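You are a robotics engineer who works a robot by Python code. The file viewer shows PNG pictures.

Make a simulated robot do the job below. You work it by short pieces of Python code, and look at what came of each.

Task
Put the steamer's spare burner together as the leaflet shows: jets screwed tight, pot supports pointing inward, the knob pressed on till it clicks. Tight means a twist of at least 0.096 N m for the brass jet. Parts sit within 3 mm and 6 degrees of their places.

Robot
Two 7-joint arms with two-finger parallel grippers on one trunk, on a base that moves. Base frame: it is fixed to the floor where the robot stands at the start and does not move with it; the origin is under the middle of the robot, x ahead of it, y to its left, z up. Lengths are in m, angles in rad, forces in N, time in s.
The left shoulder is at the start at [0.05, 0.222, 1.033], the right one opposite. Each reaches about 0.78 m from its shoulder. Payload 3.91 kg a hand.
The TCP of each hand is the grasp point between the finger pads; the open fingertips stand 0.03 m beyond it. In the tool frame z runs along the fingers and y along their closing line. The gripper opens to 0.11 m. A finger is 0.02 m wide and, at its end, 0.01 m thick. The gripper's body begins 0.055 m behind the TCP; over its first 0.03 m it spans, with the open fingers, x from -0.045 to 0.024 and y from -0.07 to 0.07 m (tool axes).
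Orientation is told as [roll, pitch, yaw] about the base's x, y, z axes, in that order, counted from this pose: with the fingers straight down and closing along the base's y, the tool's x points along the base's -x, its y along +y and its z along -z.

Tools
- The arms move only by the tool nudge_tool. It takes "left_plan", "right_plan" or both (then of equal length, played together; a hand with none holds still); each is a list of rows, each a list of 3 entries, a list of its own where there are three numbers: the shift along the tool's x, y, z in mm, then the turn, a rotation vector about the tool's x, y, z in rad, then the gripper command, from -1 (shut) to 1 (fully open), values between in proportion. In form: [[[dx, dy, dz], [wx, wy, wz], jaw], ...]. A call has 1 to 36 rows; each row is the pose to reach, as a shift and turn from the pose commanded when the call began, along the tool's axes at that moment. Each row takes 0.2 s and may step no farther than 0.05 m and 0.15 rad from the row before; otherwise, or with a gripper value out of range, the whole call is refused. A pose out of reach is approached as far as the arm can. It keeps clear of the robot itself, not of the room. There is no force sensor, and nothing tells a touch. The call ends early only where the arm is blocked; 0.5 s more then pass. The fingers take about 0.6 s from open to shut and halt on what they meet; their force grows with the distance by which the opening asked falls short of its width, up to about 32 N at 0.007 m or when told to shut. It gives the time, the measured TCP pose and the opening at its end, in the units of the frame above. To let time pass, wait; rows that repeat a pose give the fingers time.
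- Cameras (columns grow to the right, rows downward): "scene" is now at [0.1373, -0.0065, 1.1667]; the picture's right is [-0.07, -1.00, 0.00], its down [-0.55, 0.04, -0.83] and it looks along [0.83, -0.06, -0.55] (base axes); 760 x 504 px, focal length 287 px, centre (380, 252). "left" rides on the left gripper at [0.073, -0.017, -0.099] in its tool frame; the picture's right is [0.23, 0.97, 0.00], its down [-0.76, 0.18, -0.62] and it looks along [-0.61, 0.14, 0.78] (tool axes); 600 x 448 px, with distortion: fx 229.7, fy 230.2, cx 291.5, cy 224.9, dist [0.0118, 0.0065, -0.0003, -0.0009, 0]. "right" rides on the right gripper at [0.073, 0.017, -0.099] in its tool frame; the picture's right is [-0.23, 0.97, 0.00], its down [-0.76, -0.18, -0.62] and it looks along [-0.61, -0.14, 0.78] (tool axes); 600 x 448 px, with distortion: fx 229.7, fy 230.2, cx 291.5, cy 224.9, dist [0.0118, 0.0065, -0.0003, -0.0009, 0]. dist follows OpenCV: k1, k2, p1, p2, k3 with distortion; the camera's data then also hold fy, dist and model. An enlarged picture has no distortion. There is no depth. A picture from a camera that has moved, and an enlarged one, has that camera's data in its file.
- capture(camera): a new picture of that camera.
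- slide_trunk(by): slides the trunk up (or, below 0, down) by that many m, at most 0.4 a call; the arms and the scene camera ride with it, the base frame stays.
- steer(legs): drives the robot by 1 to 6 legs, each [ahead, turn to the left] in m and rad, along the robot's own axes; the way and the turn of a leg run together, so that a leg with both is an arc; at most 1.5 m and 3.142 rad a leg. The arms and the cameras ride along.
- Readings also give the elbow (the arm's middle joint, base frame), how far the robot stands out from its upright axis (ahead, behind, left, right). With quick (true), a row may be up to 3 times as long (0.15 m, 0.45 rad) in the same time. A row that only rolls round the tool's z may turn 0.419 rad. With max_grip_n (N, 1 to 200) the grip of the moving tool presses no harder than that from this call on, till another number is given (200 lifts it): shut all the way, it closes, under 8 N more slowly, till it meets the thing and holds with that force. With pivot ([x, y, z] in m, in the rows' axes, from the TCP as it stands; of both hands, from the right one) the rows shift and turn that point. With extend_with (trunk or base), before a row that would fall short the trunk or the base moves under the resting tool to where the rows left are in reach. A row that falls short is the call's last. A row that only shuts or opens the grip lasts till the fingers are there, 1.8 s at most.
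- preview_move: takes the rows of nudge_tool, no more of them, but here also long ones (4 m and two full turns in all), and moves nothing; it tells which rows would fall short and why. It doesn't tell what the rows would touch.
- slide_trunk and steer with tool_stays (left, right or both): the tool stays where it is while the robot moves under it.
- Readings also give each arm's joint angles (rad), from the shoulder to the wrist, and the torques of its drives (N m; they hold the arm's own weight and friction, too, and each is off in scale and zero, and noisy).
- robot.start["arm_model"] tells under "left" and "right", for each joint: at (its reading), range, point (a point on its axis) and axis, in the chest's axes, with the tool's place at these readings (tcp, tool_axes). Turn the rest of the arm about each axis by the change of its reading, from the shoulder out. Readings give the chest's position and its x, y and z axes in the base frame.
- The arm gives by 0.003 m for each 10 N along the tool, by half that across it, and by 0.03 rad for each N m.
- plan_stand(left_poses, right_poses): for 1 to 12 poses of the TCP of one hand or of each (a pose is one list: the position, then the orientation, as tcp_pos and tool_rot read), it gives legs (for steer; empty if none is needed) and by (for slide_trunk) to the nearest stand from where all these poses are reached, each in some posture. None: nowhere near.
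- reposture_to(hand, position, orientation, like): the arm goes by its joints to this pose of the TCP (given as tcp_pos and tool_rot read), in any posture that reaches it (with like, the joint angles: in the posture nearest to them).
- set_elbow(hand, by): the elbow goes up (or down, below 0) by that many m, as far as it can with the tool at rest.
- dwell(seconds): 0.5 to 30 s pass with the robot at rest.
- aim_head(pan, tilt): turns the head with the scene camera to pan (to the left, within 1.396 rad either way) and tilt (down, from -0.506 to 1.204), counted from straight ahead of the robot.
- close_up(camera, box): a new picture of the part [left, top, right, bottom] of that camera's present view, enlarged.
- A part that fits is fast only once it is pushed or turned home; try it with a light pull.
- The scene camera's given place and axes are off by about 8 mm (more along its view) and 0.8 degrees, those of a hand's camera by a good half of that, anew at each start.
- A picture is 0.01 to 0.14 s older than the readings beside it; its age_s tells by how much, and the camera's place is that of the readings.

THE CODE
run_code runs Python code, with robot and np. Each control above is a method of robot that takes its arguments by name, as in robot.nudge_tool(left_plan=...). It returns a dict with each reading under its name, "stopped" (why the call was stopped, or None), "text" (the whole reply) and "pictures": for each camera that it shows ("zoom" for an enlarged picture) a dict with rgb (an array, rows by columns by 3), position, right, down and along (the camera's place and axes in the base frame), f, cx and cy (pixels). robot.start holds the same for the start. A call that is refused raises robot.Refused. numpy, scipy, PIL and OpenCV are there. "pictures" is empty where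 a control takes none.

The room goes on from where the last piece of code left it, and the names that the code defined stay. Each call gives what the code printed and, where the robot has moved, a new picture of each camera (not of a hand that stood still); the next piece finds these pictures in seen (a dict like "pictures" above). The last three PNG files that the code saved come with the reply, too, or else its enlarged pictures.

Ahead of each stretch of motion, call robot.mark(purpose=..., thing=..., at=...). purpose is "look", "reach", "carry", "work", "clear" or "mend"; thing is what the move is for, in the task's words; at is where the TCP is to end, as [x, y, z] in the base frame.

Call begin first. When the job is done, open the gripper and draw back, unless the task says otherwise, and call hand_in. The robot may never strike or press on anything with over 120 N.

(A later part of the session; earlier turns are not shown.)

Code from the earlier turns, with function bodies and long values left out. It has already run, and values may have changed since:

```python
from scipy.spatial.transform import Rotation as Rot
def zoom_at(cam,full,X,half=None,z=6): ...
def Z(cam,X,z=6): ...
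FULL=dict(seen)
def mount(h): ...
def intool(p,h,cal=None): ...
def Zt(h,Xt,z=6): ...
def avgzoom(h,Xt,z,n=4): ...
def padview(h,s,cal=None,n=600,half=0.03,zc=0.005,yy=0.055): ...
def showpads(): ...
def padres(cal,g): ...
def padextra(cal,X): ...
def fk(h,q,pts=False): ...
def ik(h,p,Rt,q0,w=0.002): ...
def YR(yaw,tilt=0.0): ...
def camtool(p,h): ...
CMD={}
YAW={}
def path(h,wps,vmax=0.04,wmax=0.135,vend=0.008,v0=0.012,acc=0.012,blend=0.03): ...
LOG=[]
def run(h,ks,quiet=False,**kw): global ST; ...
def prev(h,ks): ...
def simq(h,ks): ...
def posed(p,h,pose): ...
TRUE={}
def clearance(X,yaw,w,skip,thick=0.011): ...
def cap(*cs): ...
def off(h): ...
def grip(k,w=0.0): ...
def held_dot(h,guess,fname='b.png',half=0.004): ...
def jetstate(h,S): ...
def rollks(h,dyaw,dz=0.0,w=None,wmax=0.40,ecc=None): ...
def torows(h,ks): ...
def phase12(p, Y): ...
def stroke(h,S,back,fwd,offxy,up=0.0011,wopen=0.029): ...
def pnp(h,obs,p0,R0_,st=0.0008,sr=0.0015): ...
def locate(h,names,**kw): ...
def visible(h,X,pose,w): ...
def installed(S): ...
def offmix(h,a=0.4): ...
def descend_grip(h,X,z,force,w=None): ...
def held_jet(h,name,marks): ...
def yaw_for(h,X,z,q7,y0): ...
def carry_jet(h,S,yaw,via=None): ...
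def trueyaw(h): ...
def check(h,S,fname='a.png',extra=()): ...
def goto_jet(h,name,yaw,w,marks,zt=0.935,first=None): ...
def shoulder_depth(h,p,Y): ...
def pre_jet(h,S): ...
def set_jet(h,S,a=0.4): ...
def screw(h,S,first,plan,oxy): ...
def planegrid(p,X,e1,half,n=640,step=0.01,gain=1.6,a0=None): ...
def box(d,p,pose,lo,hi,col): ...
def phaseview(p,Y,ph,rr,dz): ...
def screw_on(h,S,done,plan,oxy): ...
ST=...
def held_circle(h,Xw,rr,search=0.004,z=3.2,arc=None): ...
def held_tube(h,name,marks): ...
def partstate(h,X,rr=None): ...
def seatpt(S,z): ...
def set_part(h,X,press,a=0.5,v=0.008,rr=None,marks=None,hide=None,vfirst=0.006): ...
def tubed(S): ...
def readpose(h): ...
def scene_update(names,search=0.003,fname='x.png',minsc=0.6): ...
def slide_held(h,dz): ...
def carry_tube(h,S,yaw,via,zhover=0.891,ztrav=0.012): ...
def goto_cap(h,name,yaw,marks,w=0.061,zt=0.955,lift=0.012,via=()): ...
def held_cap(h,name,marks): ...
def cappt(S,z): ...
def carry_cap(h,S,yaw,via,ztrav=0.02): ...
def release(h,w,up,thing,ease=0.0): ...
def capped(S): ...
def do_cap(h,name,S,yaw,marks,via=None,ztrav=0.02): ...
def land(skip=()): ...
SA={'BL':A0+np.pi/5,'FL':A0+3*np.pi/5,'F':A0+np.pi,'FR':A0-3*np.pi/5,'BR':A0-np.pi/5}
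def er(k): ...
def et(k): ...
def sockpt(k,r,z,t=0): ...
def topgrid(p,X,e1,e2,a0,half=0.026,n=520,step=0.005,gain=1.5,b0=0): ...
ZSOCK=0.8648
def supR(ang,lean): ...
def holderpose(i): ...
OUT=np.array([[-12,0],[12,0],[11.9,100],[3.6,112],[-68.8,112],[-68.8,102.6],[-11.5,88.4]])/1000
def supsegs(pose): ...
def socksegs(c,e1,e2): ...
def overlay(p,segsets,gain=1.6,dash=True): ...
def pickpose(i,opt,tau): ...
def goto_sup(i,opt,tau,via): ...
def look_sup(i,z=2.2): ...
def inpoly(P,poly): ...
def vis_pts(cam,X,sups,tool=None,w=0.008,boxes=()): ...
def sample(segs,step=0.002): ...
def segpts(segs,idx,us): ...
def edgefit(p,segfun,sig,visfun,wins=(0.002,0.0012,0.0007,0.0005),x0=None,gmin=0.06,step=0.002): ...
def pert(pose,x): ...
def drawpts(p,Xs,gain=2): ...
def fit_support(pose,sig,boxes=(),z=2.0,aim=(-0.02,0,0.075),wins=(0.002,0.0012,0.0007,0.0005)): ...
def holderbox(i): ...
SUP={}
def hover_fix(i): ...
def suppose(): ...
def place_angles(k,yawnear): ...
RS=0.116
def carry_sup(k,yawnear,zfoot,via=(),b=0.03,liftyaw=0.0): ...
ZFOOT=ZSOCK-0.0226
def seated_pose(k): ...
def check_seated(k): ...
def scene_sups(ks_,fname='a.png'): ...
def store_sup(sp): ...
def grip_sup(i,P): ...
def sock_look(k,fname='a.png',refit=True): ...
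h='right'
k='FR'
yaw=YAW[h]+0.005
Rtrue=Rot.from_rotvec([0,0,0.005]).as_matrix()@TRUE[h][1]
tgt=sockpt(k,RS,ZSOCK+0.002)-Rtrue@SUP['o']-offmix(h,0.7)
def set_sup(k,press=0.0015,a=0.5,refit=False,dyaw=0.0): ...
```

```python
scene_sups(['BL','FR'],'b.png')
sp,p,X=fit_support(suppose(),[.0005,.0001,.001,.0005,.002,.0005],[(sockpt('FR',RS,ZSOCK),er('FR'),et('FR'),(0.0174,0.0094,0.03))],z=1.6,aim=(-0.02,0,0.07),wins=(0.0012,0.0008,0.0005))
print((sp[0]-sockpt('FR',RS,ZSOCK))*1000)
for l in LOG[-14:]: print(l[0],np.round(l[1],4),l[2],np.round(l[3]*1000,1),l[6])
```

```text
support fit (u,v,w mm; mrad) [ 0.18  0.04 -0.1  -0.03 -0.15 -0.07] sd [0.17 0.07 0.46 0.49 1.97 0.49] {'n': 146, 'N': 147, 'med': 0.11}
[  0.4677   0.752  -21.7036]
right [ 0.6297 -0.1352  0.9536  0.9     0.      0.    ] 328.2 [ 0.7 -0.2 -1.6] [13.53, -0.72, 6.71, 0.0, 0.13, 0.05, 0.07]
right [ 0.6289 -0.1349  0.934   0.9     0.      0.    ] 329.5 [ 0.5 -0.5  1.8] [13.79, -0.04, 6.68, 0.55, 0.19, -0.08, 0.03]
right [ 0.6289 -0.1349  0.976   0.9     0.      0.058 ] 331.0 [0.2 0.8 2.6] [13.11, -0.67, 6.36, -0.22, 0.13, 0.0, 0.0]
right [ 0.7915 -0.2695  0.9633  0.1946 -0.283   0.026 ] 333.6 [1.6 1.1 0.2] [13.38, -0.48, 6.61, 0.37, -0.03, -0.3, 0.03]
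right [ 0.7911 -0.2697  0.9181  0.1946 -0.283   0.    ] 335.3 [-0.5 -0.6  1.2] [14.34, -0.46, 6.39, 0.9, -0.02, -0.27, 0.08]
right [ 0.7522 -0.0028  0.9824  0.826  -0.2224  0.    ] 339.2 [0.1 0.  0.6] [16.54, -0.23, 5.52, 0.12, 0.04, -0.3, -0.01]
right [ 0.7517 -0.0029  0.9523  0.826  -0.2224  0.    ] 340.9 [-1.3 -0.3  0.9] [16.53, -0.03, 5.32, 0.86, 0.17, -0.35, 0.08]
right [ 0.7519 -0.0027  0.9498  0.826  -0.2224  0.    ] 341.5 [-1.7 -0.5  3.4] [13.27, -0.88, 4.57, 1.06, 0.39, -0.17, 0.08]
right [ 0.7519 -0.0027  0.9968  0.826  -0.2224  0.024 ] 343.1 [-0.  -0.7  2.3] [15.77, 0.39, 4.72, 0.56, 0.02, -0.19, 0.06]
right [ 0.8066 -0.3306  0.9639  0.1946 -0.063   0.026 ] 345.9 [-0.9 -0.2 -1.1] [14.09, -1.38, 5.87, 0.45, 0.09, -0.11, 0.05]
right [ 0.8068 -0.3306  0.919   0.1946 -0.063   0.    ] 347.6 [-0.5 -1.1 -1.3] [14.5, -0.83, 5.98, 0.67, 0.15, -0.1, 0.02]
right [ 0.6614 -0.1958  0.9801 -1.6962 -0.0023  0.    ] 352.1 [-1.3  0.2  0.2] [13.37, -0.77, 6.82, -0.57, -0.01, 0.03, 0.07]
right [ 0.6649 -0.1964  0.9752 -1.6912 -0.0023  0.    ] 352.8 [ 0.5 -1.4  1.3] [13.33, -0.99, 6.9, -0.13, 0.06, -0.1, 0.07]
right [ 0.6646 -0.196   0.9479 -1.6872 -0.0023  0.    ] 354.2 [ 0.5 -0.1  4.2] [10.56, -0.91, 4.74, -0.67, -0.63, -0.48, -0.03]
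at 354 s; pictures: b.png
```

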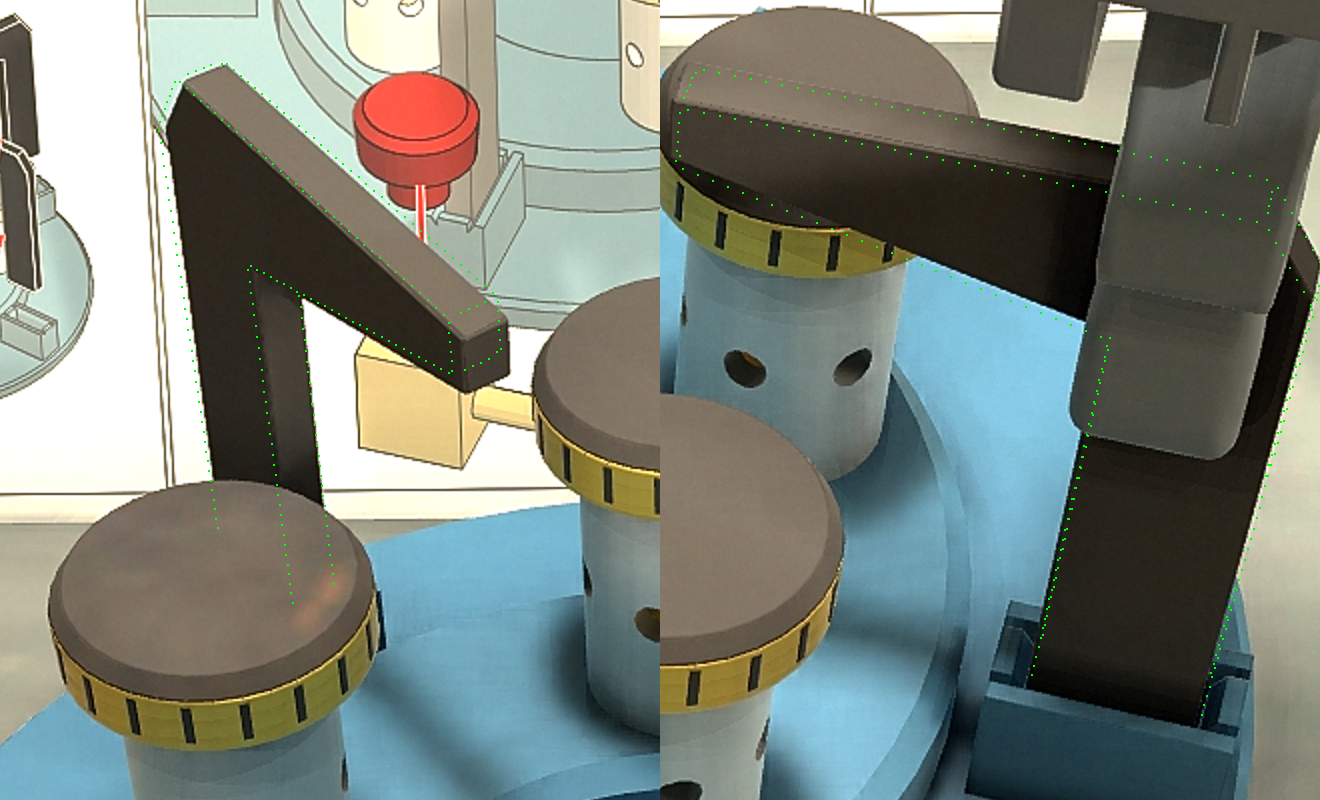

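```python
release('right',0.024,0.045,'pot support',ease=0.003)
P=goto_sup(2,'B',0.0,[dict(p=CMD['right'][0]+[0.02,-0.03,0.008],b=0.02)])
cap('right'); TRUE['right']=readpose('right'); hover_fix(2)
scene_sups(['BL','FR'],'b.png')
```

```text
13 every row is in reach [ 1.7165  0.8124 -1.7163  1.225  -1.4885  1.5099  0.4109]
t=358.7 rows=13 cmd=[ 0.8188 -0.3923  0.9639 -2.947   0.063   0.026 ] err mm=[0.1 0.8 1.1] mrad=[0. 3. 2.] w=0.0249
   q=[1.71, 0.812, -1.717, 1.223, -1.487, 1.506, 0.41] tau=[13.46, -0.71, 5.91, 0.28, -0.04, -0.17, 0.06]
support fit (u,v,w mm; mrad) [ 0.43 -0.08 -0.19  3.45  0.35  1.45] sd [0.47 0.09 0.6  1.85 2.89 1.99] {'n': 249, 'N': 250, 'med': 0.06}
offset [0.11 0.61 0.93]
at 359 s; pictures: scene, right, x.png, b.png
```

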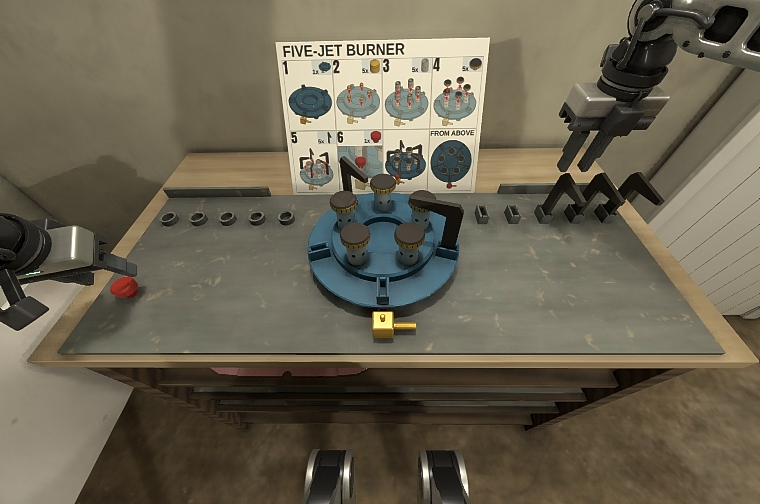

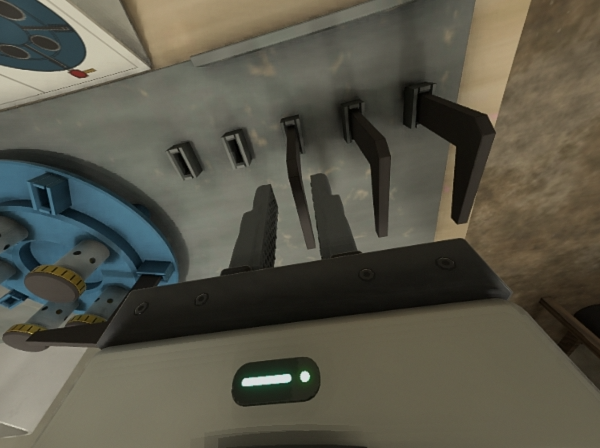

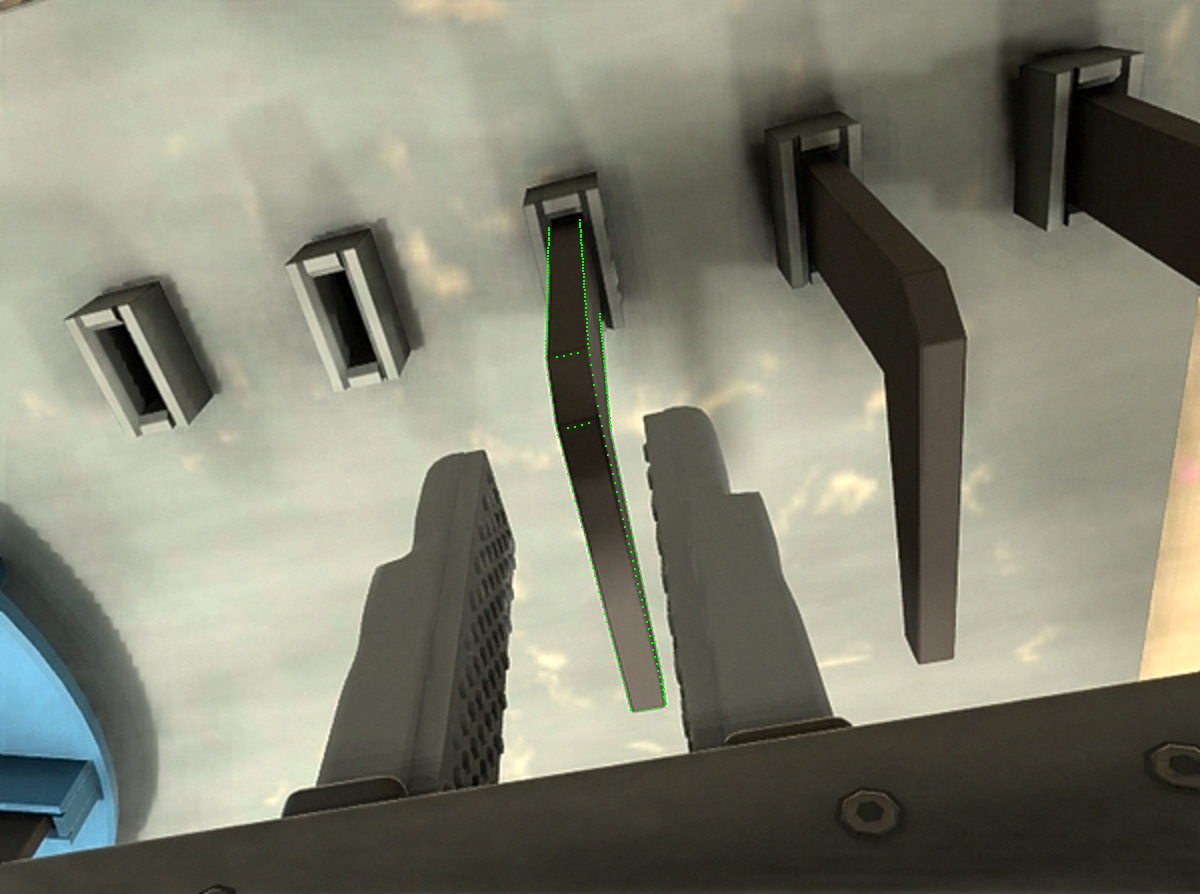

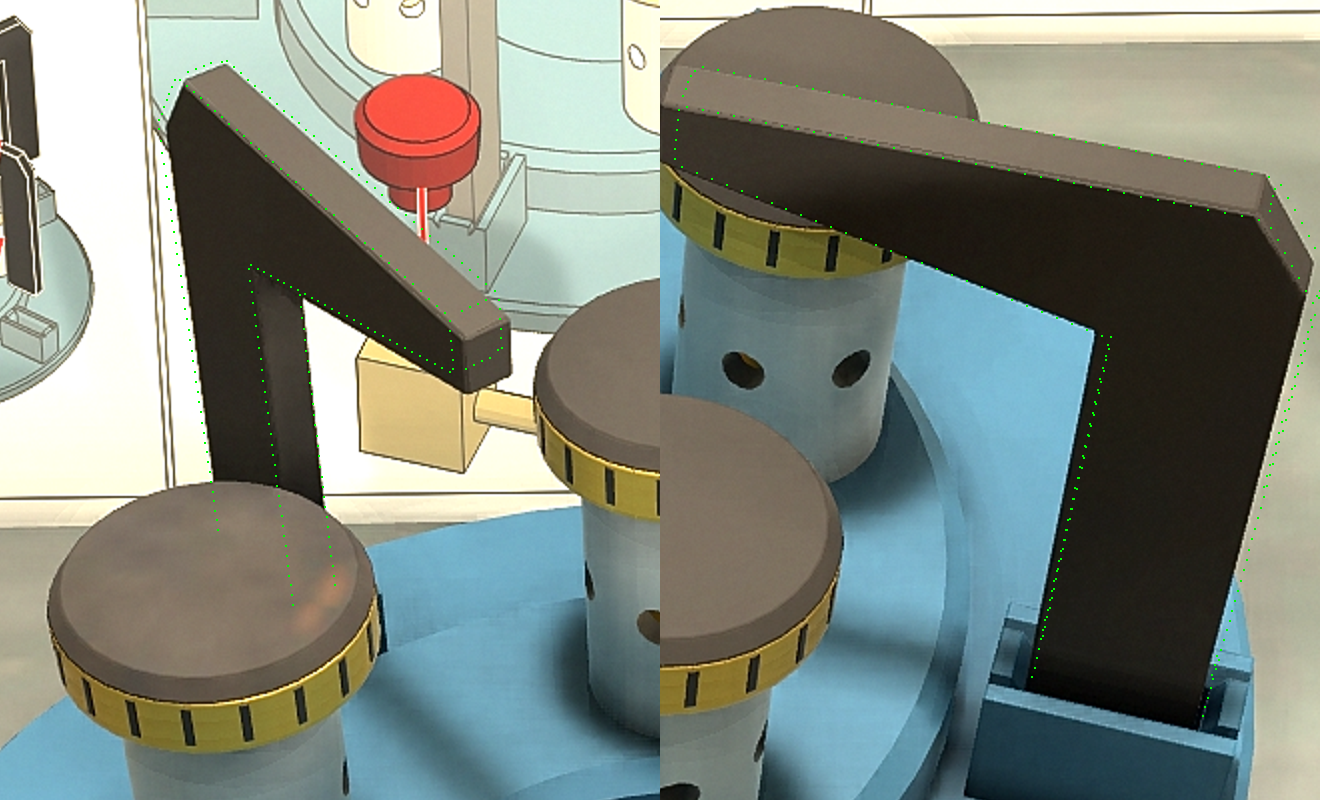

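```python
print(OUT)
def scene_fit_sup(k,fname=None):
    pose=seated_pose(k); c=sockpt(k,RS,ZSOCK)
    p=Z('scene',pose[0]+pose[1]@[-0.025,0,0.07])
    x,sd,info=edgefit(p,lambda x:supsegs(pert(pose,x)),np.array([.001,.0005,.002,.005,.03,.015]),lambda X:vis_pts(p['position'],X,[pose],boxes=[(c,er(k),et(k),(0.0174,0.0094,0.03))]),wins=(0.004,0.002,0.0012,0.0008))
    print(k,'support fit',np.round(x*1000,2),'sd',np.round(sd*1000,2),{a:b for a,b in info.items() if a!='X'})
    sp=pert(pose,x)
    x2,sd2,info2=edgefit(p,lambda x:socksegs(c+x[0]*er(k)+x[1]*et(k)+[0,0,x[2]],er(k),et(k)),np.array([.001,.0005,.001]),lambda X:vis_pts(p['position'],X,[sp]),wins=(0.0015,0.001,0.0006),step=0.001)
    print('socket',np.round(x2*1000,2),np.round(sd2*1000,2),info2['n'],info2['N'])
    im=drawpts(p,[(info['X'],(0,255,0)),(info2['X'],(255,255,0))],gain=1.8)
    if fname: im.save(fname)
    return sp
scene_fit_sup('FR','a.png'); scene_fit_sup('BL','b.png');
```

```text
[[-0.012   0.    ]
 [ 0.012   0.    ]
 [ 0.0119  0.1   ]
 [ 0.0036  0.112 ]
 [-0.0688  0.112 ]
 [-0.0688  0.1026]
 [-0.0115  0.0884]]
FR support fit [-1.61 -0.23  0.67  1.91 -7.05  4.86] sd [0.09 0.46 0.41 4.73 2.31 4.52] {'n': 258, 'N': 258, 'med': 0.1}
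socket [-0.31 -0.11  0.06] [0.09 0.42 0.48] 120 120
BL support fit [ -0.88  -0.49  -0.99  -3.65 -29.99   3.33] sd [0.66 0.34 0.51 3.44 4.84 2.98] {'n': 213, 'N': 235, 'med': 0.11}
socket [-0.5  -0.27  0.08] [0.65 0.37 0.59] 43 115
at 359 s; pictures: a.png, b.png
```

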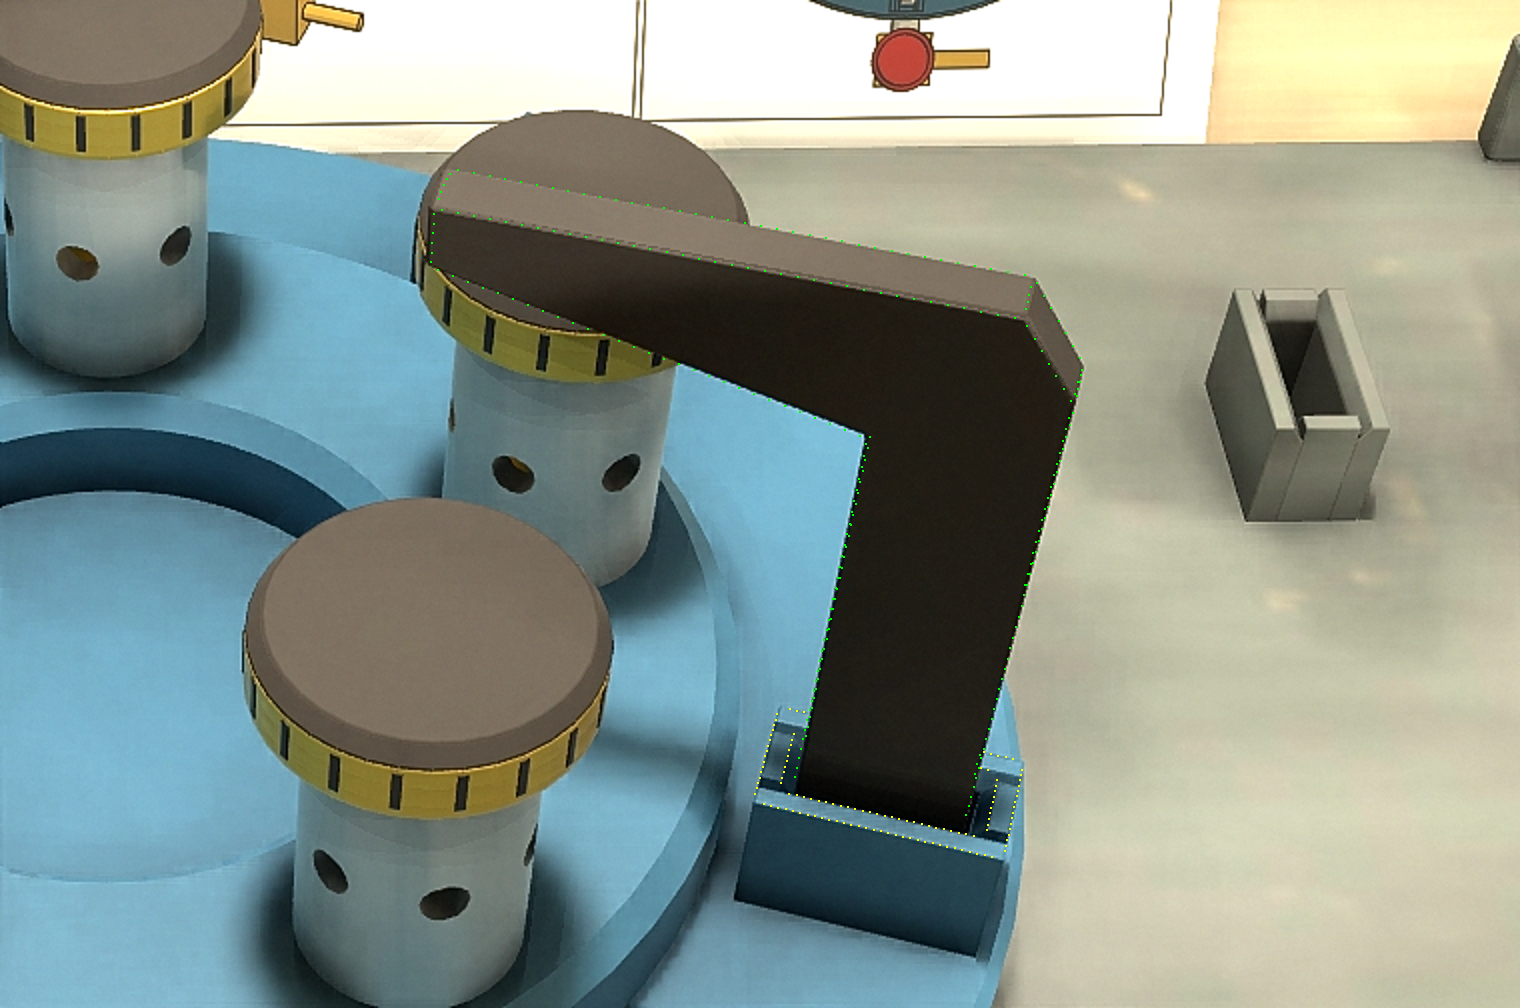

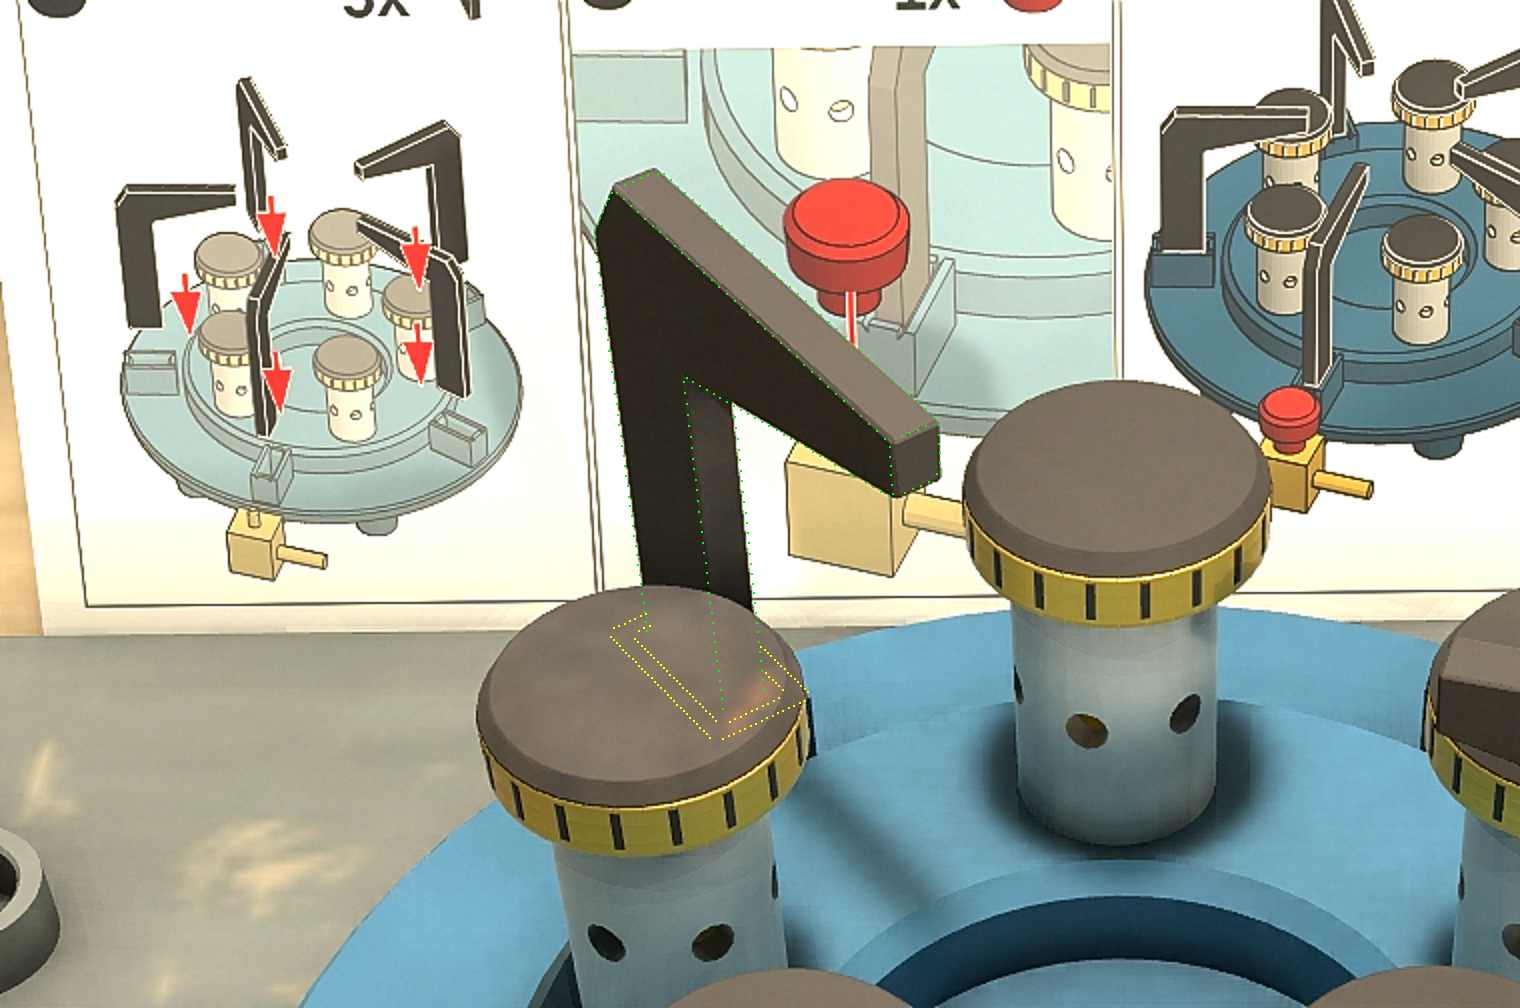

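```python
grip_sup(2,P)
```

```text
t=360.3 rows=5 cmd=[ 0.819  -0.3929  0.9186 -2.947   0.063   0.    ] err mm=[ 1.   1.  -0.7] mrad=[-1.  3.  3.] w=0.008
   q=[1.644, 0.806, -1.765, 1.216, -1.497, 1.401, 0.405] tau=[14.26, -1.7, 5.97, 0.19, 0.12, -0.23, 0.04]
foot in tool [  0.61   0.1  109.68] w [-0.003  0.    -1.   ]
support fit (u,v,w mm; mrad) [ 1.09  0.03 -0.53  0.03 -0.02  0.02] sd [0.4  0.08 0.65 0.49 1.97 0.5 ] {'n': 118, 'N': 122, 'med': 0.11}
foot in tool [  1.7    0.1  110.21] w [-0.003  0.    -1.   ]
at 360 s; pictures: scene, right, a.png
```

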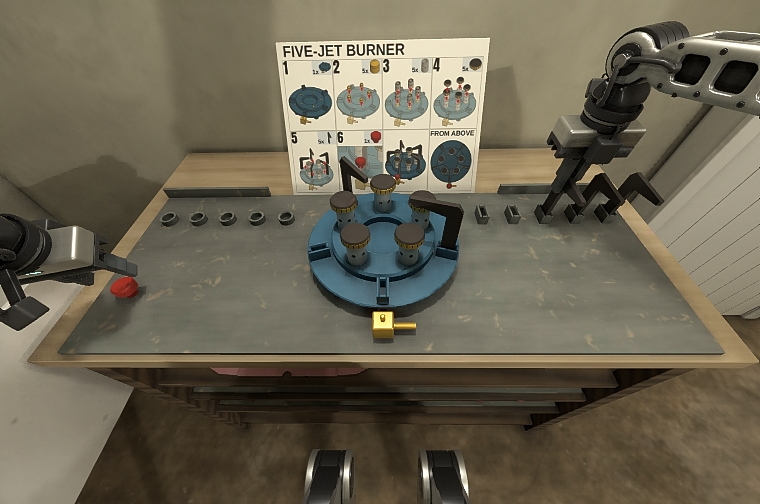

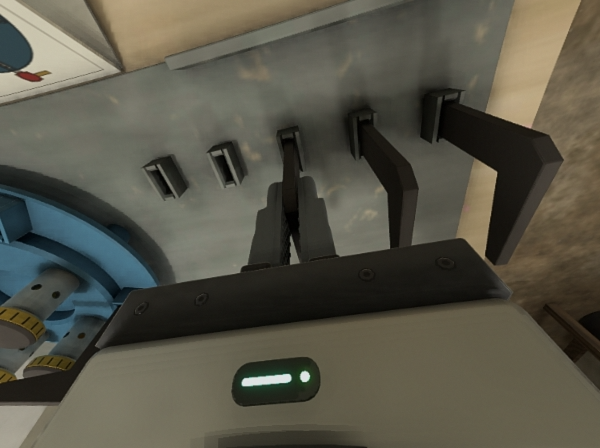

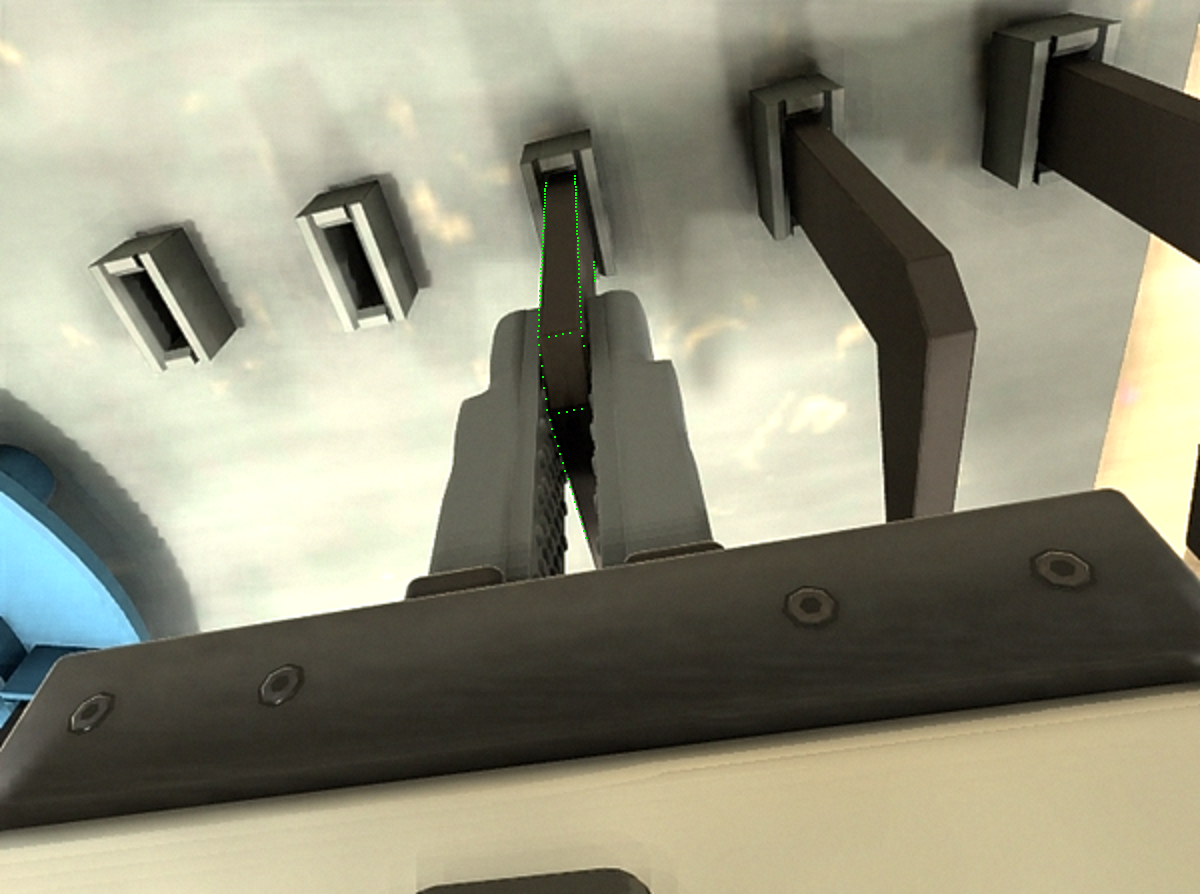

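```python
carry_sup('FL',-1.06,0.974,b=0.04)
sock_look('FL',refit=False)
```

```text
yaw,tilt -1.0620456852416253 -0.003027777857083511
[[0.736, -0.544, 0.818, -2.947], [0.736, -0.544, 0.83, -2.947], [0.736, -0.544, 0.842, -2.947], [0.736, -0.544, 0.864, -2.947], [0.736, -0.544, 0.897, -2.947], [0.736, -0.544, 0.935, -2.947], [0.732, -0.529, 0.969, -2.887], [0.723, -0.497, 0.974, -2.752], [0.715, -0.465, 0.974, -2.617], [0.705, -0.432, 0.974, -2.482], [0.696, -0.4, 0.974, -2.347], [0.687, -0.369, 0.974, -2.212], [0.678, -0.337, 0.974, -2.077], [0.669, -0.306, 0.974, -1.942], [0.66, -0.274, 0.974, -1.808], [0.651, -0.243, 0.974, -1.673], [0.642, -0.212, 0.974, -1.538], [0.634, -0.181, 0.974, -1.403], [0.625, -0.15, 0.974, -1.268], [0.617, -0.12, 0.971, -1.139], [0.613, -0.105, 0.951, -1.07], [0.613, -0.103, 0.932, -1.062], [0.613, -0.103, 0.914, -1.062], [0.613, -0.103, 0.897, -1.062], [0.613, -0.103, 0.88, -1.062], [0.613, -0.103, 0.872, -1.062]]
26 every row is in reach [ 1.7614 -0.1466 -1.6666  1.1417 -1.3495  1.5407 -0.6044]
t=365.9 rows=26 cmd=[ 0.6215  0.0164  0.9817 -1.062  -0.003   0.    ] err mm=[-0.4  1.  -0.7] mrad=[ 3.  1. -1.] w=0.008
   q=[1.717, -0.145, -1.616, 1.143, -1.412, 1.569, -0.593] tau=[14.45, 1.46, 6.2, -0.15, 0.07, -0.03, 0.05]
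socket seen at (r,t) [ 0.58 -0.21] sd [0.12 0.08] 121 123 0.12
foot - socket top (r,t,z mm) [1.56 0.18 6.32] attitude mrad [-0.2 -3.2 -0.1] offset [ 0.03  0.15 -0.38]
at 366 s; pictures: scene, right, a.png
```

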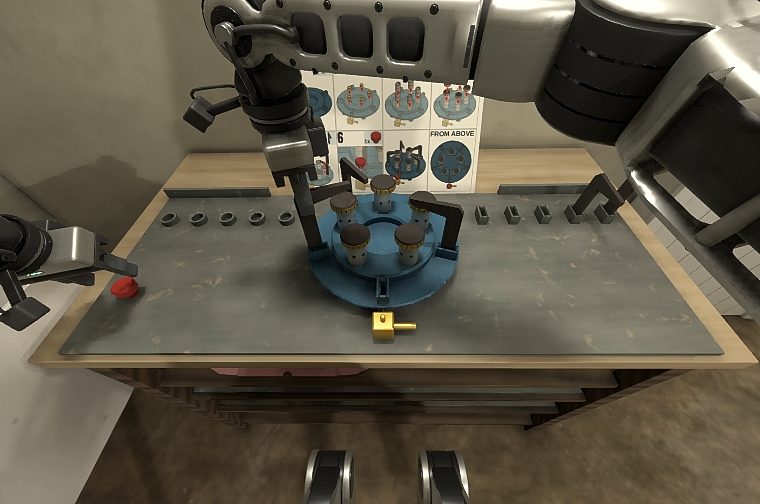

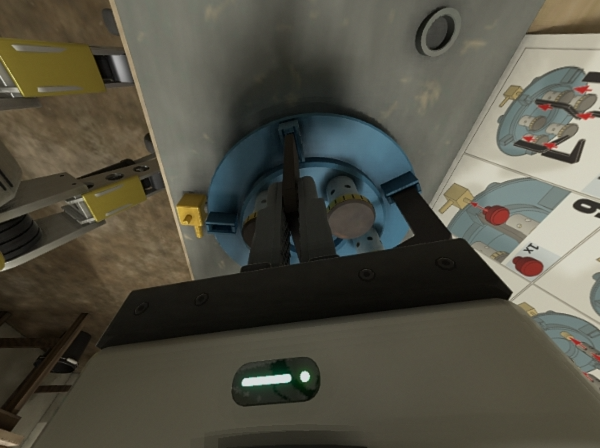

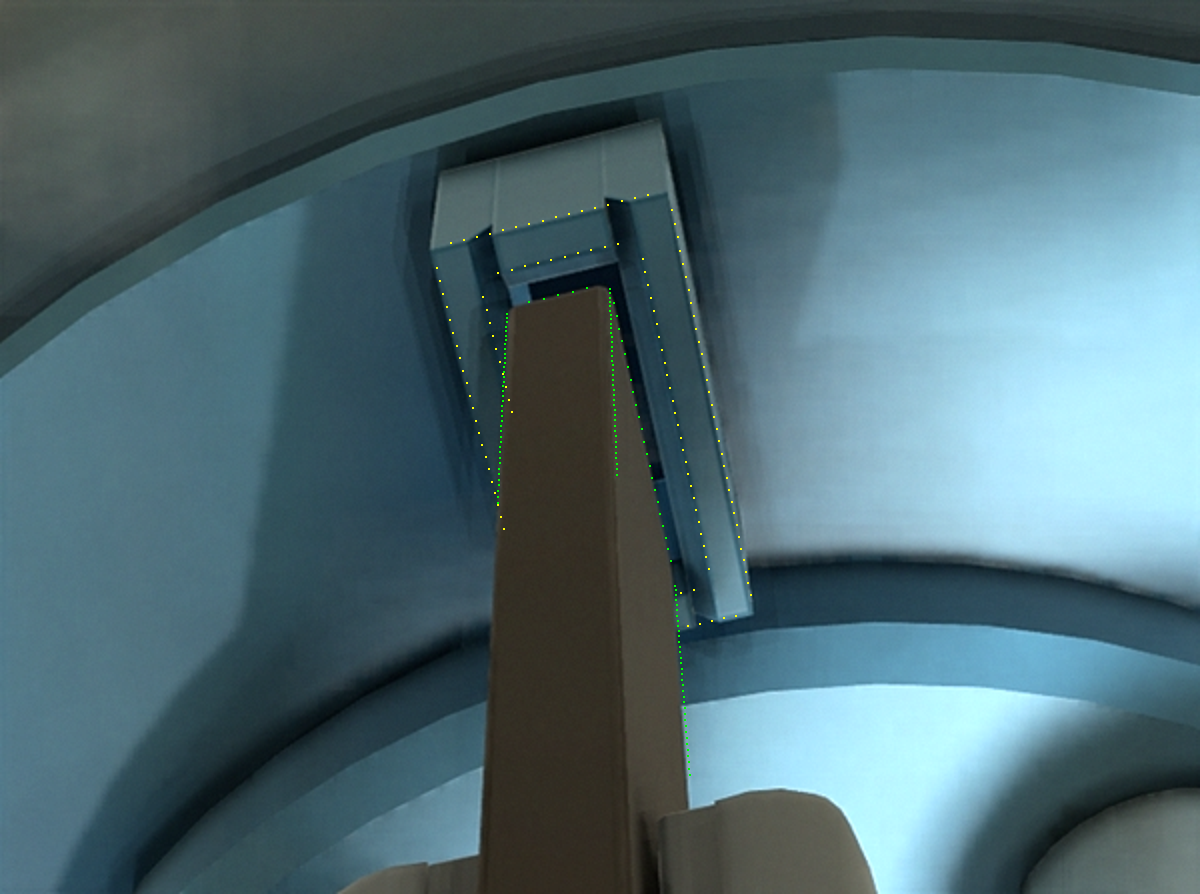

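```python
def scene_held(k,fname='b.png'):
    cap('scene'); sp=suppose(); c=sockpt(k,RS,ZSOCK); p=Z('scene',c+[0,0,0.02])
    box=[(c,er(k),et(k),(0.0174,0.0094,0.03))]
    x2,sd2,info2=edgefit(p,lambda x:socksegs(c+x[0]*er(k)+x[1]*et(k),er(k),et(k)),np.array([.001,.001]),lambda X:vis_pts(p['position'],X,[sp]),wins=(0.0015,0.001,0.0006),step=0.001)
    x,sd,info=edgefit(p,lambda x:supsegs(pert(sp,x)),np.array([.002,.0005,.001,.001,.01,.002]),lambda X:vis_pts(p['position'],X,[sp],TRUE['right'],0.009,box),wins=(0.003,0.0015,0.001,0.0006))
    s2=pert(sp,x); e=s2[0]-(c+x2[0]*er(k)+x2[1]*et(k))
    print('scene: socket',np.round(x2*1000,2),'sup',np.round(x*1000,2),info['n'],info['N'],'foot-socket',np.round([e@er(k)*1000,e@et(k)*1000,e[2]*1000],2),'att',np.round(Rot.from_matrix(supR(SA[k],0).T@s2[1]).as_rotvec()*1000,1))
    drawpts(p,[(info['X'],(0,255,0)),(info2['X'],(255,255,0))],gain=1.8).save(fname)
scene_held('FL')
```

```text
scene: socket [-0.09 -0.09] sup [ 1.47 -0.33  1.4  -0.21  2.76 -0.1 ] 149 149 foot-socket [ 2.86 -0.07  7.72] att [-0.4 -0.5 -0.2]
at 366 s; pictures: b.png
```

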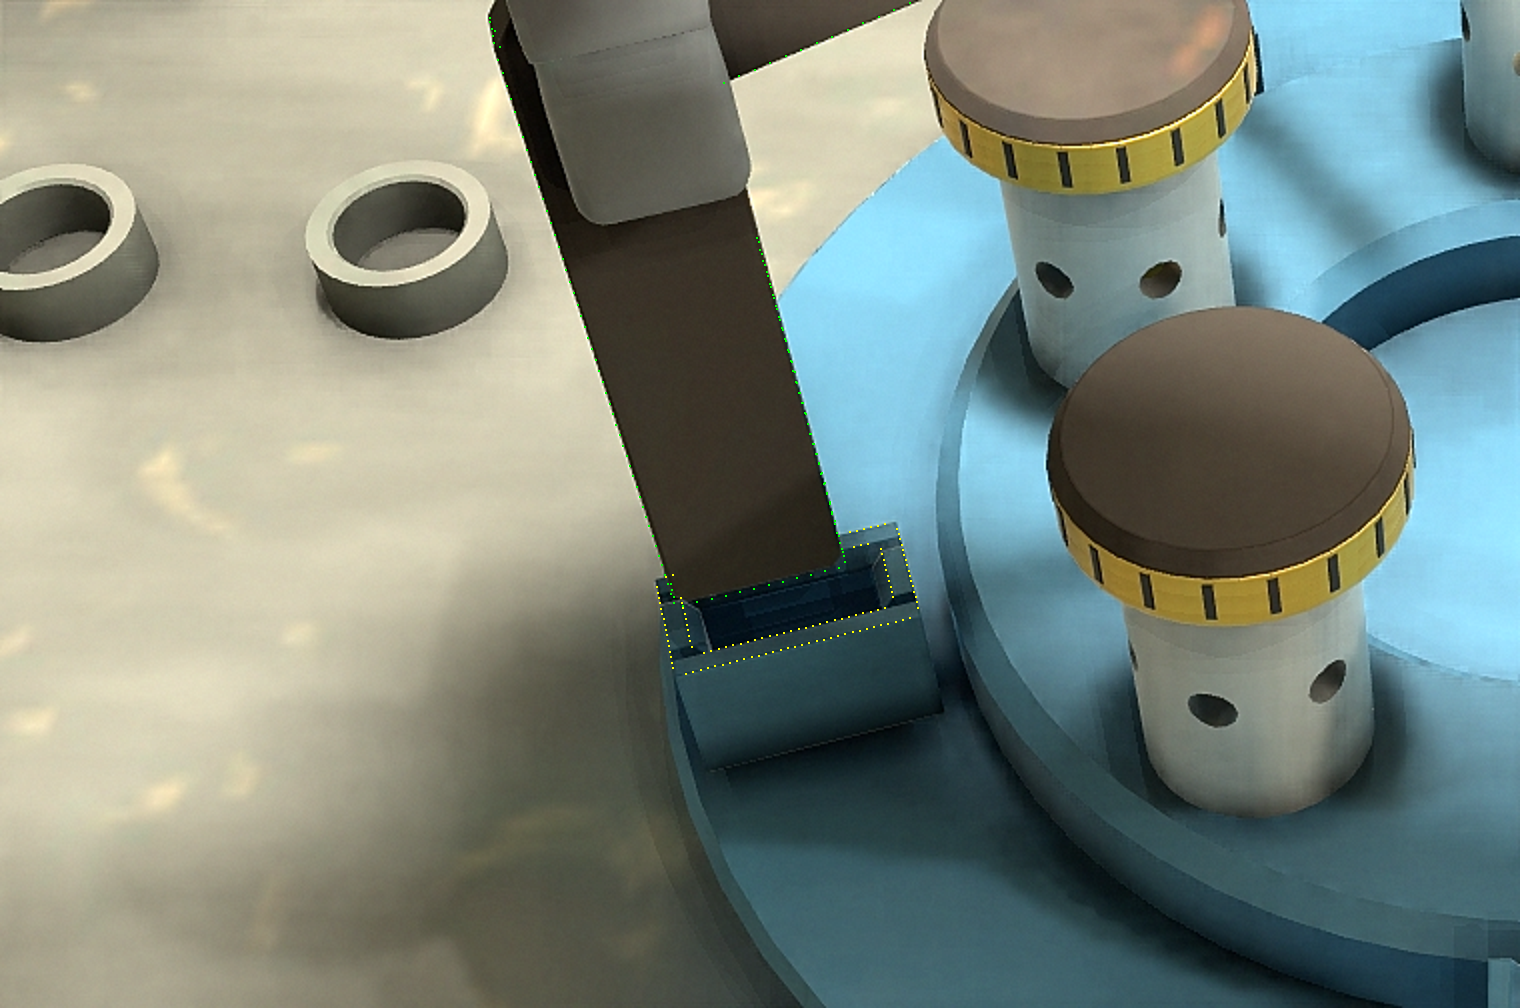

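```python
k='FL'
o,Rs=suppose(); want=sockpt(k,RS,ZSOCK)+0.0027*er(k)+0.00005*et(k)+[0,0,0.0074]
SUP['o']=SUP['o']+TRUE['right'][1].T@(want-o); print(SUP['o'])
def set_sup(k,press=0.0015,a=0.5,refit=False,dyaw=0.0):
    h='right'; Rt=CMD[h][1]; Rtrue=TRUE[h][1]; p0=CMD[h][0]
    tgt=sockpt(k,RS,ZFOOT-press)-Rtrue@SUP['o']-offmix(h,a)
    run(h,path(h,[dict(p=[tgt[0],tgt[1],p0[2]-0.003],yaw=YAW[h]+dyaw,b=0.001,v=0.003),dict(p=[tgt[0],tgt[1],p0[2]-0.013],b=0.002,v=0.004),dict(p=tgt,v=0.007)],vend=0.0015,v0=0.004,acc=0.004))
    return sock_look(k,refit=refit)
set_sup('FL',press=0.001,a=0.5)
scene_held('FL')
```

```text
[0.0028 0.0002 0.1091]
t=367.6 rows=7 cmd=[ 0.6225  0.0145  0.9504 -1.062  -0.003   0.    ] err mm=[ 0.8 -0.4  1.9] mrad=[ 3.  1. -1.] w=0.008
   q=[1.667, -0.134, -1.653, 1.161, -1.447, 1.522, -0.59] tau=[13.52, 0.57, 5.5, -0.19, 0.04, -0.13, 0.03]
socket seen at (r,t) [ 0.2  -0.43] sd [0.12 0.07] 126 128 0.05
foot - socket top (r,t,z mm) [ -0.37  -0.46 -21.26] attitude mrad [-0.7 -3.3 -0.5] offset [ 0.95 -0.45  2.3 ]
scene: socket [-0.11  0.  ] sup [-0.11  0.26 -0.21 -0.03  0.92 -0.54] 126 127 foot-socket [ -0.45  -0.2  -21.47] att [-0.7 -2.3 -1. ]
at 368 s; pictures: scene, right, a.png, b.png
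```

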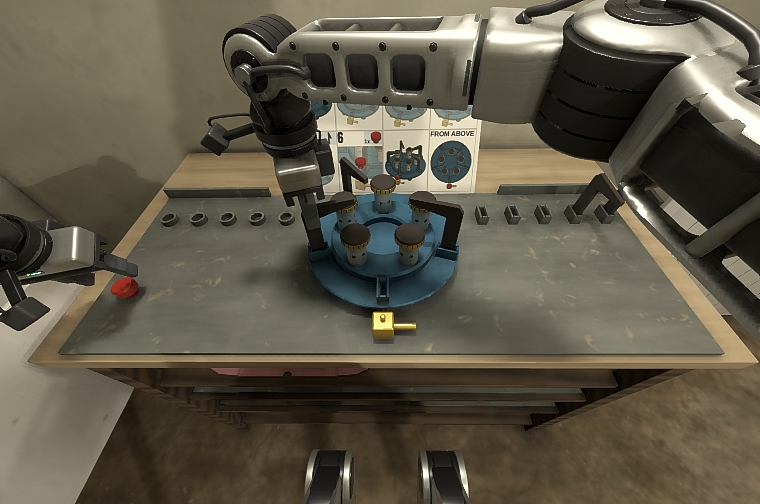

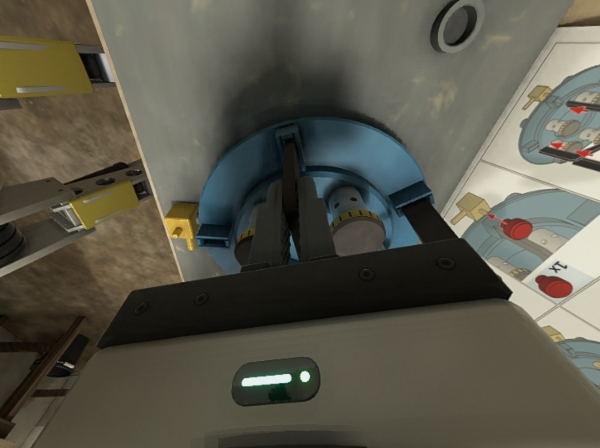

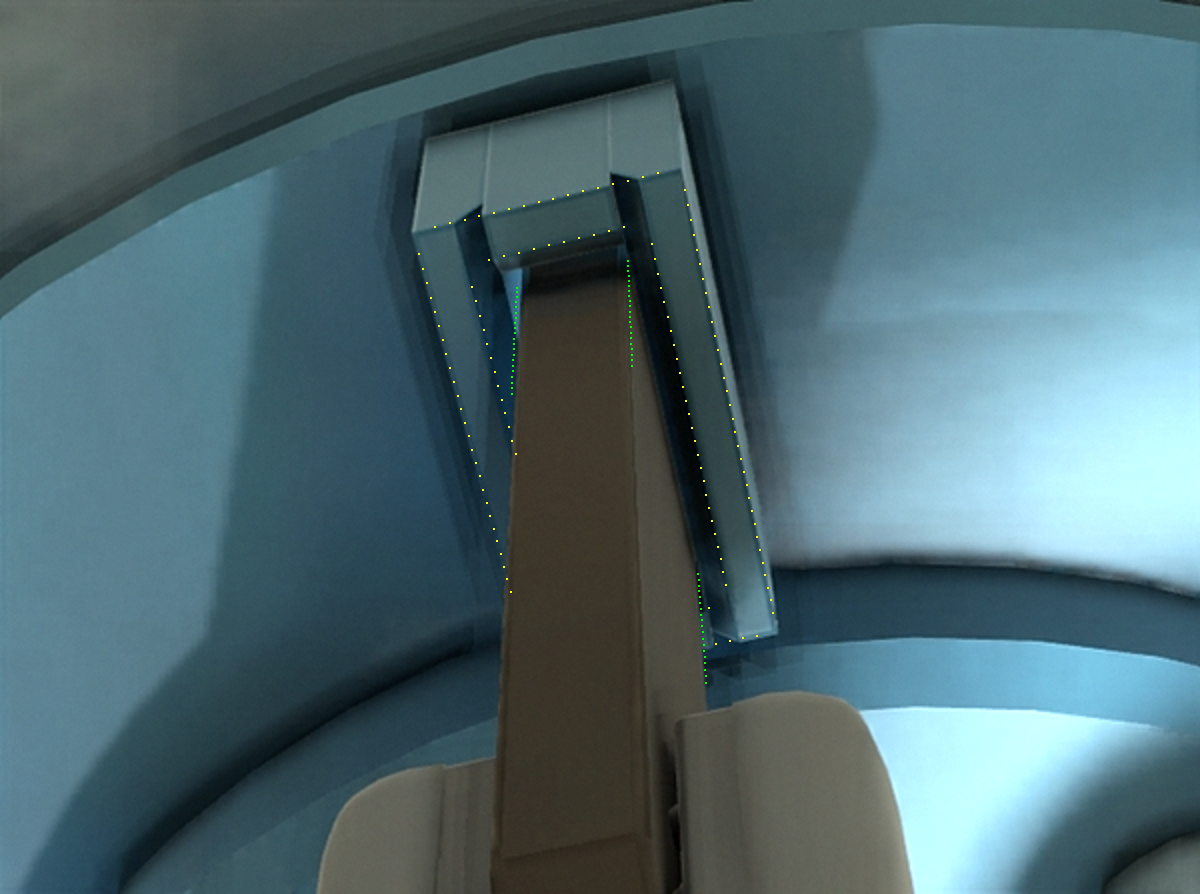

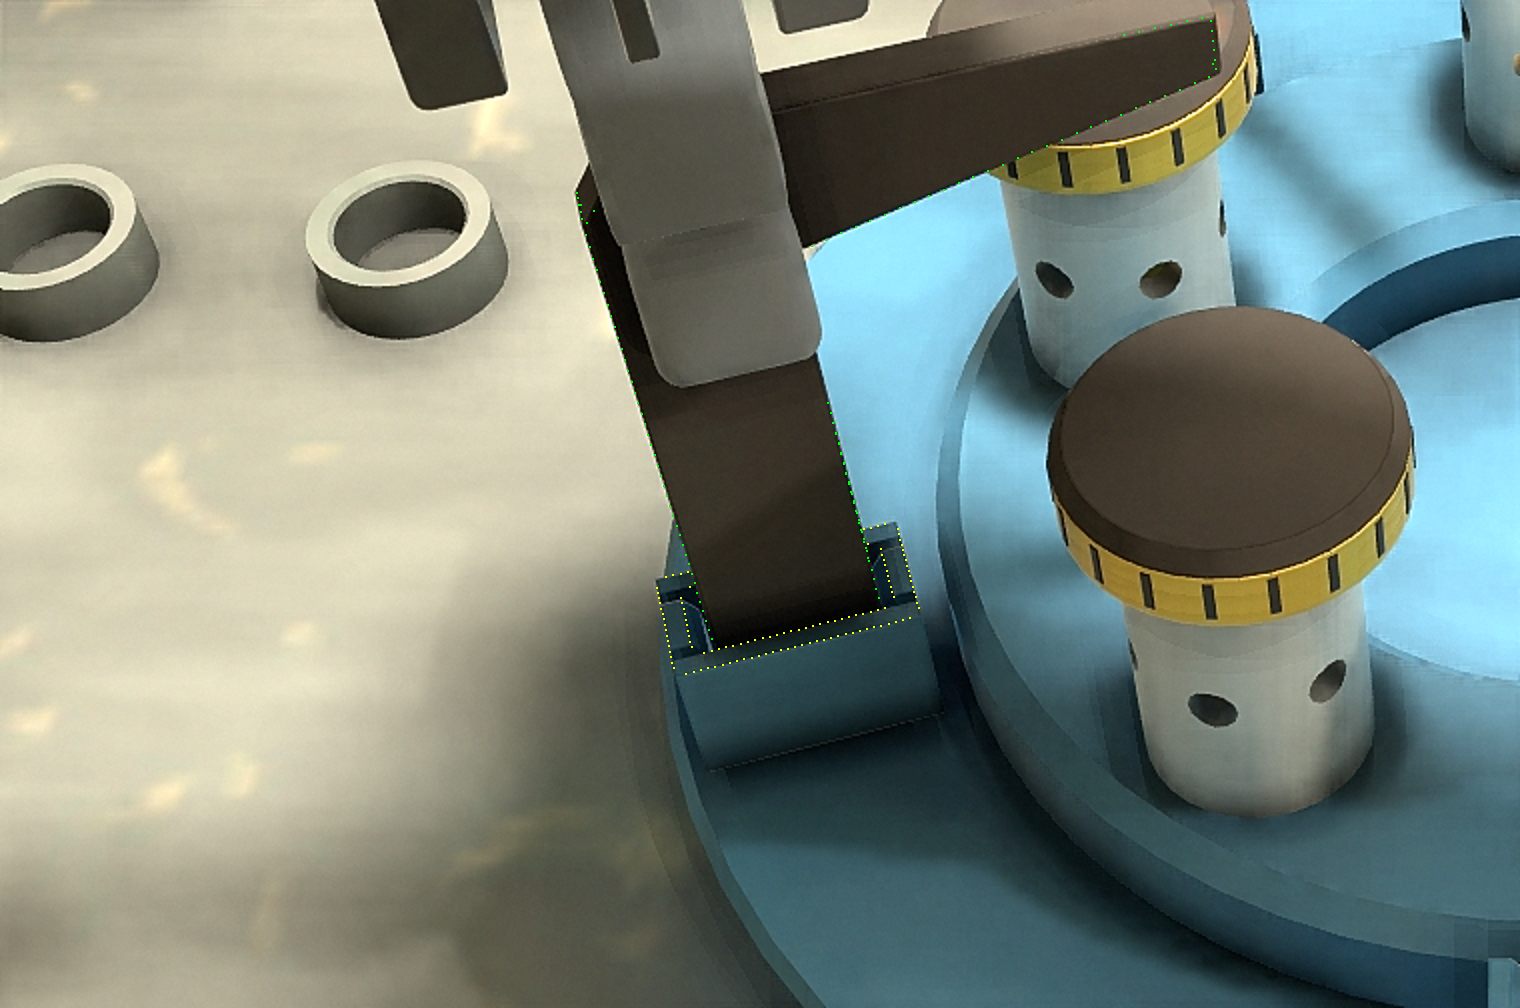

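```python
cap('scene'); cap('right'); TRUE['right']=readpose('right')
ps=FULL['scene']; pr=posed(FULL['right'],'right',TRUE['right'])
from PIL import Image
Image.fromarray(pr['rgb']).resize((1200,896),Image.BICUBIC).save('a.png')
```

```text
at 368 s; pictures: a.png
```

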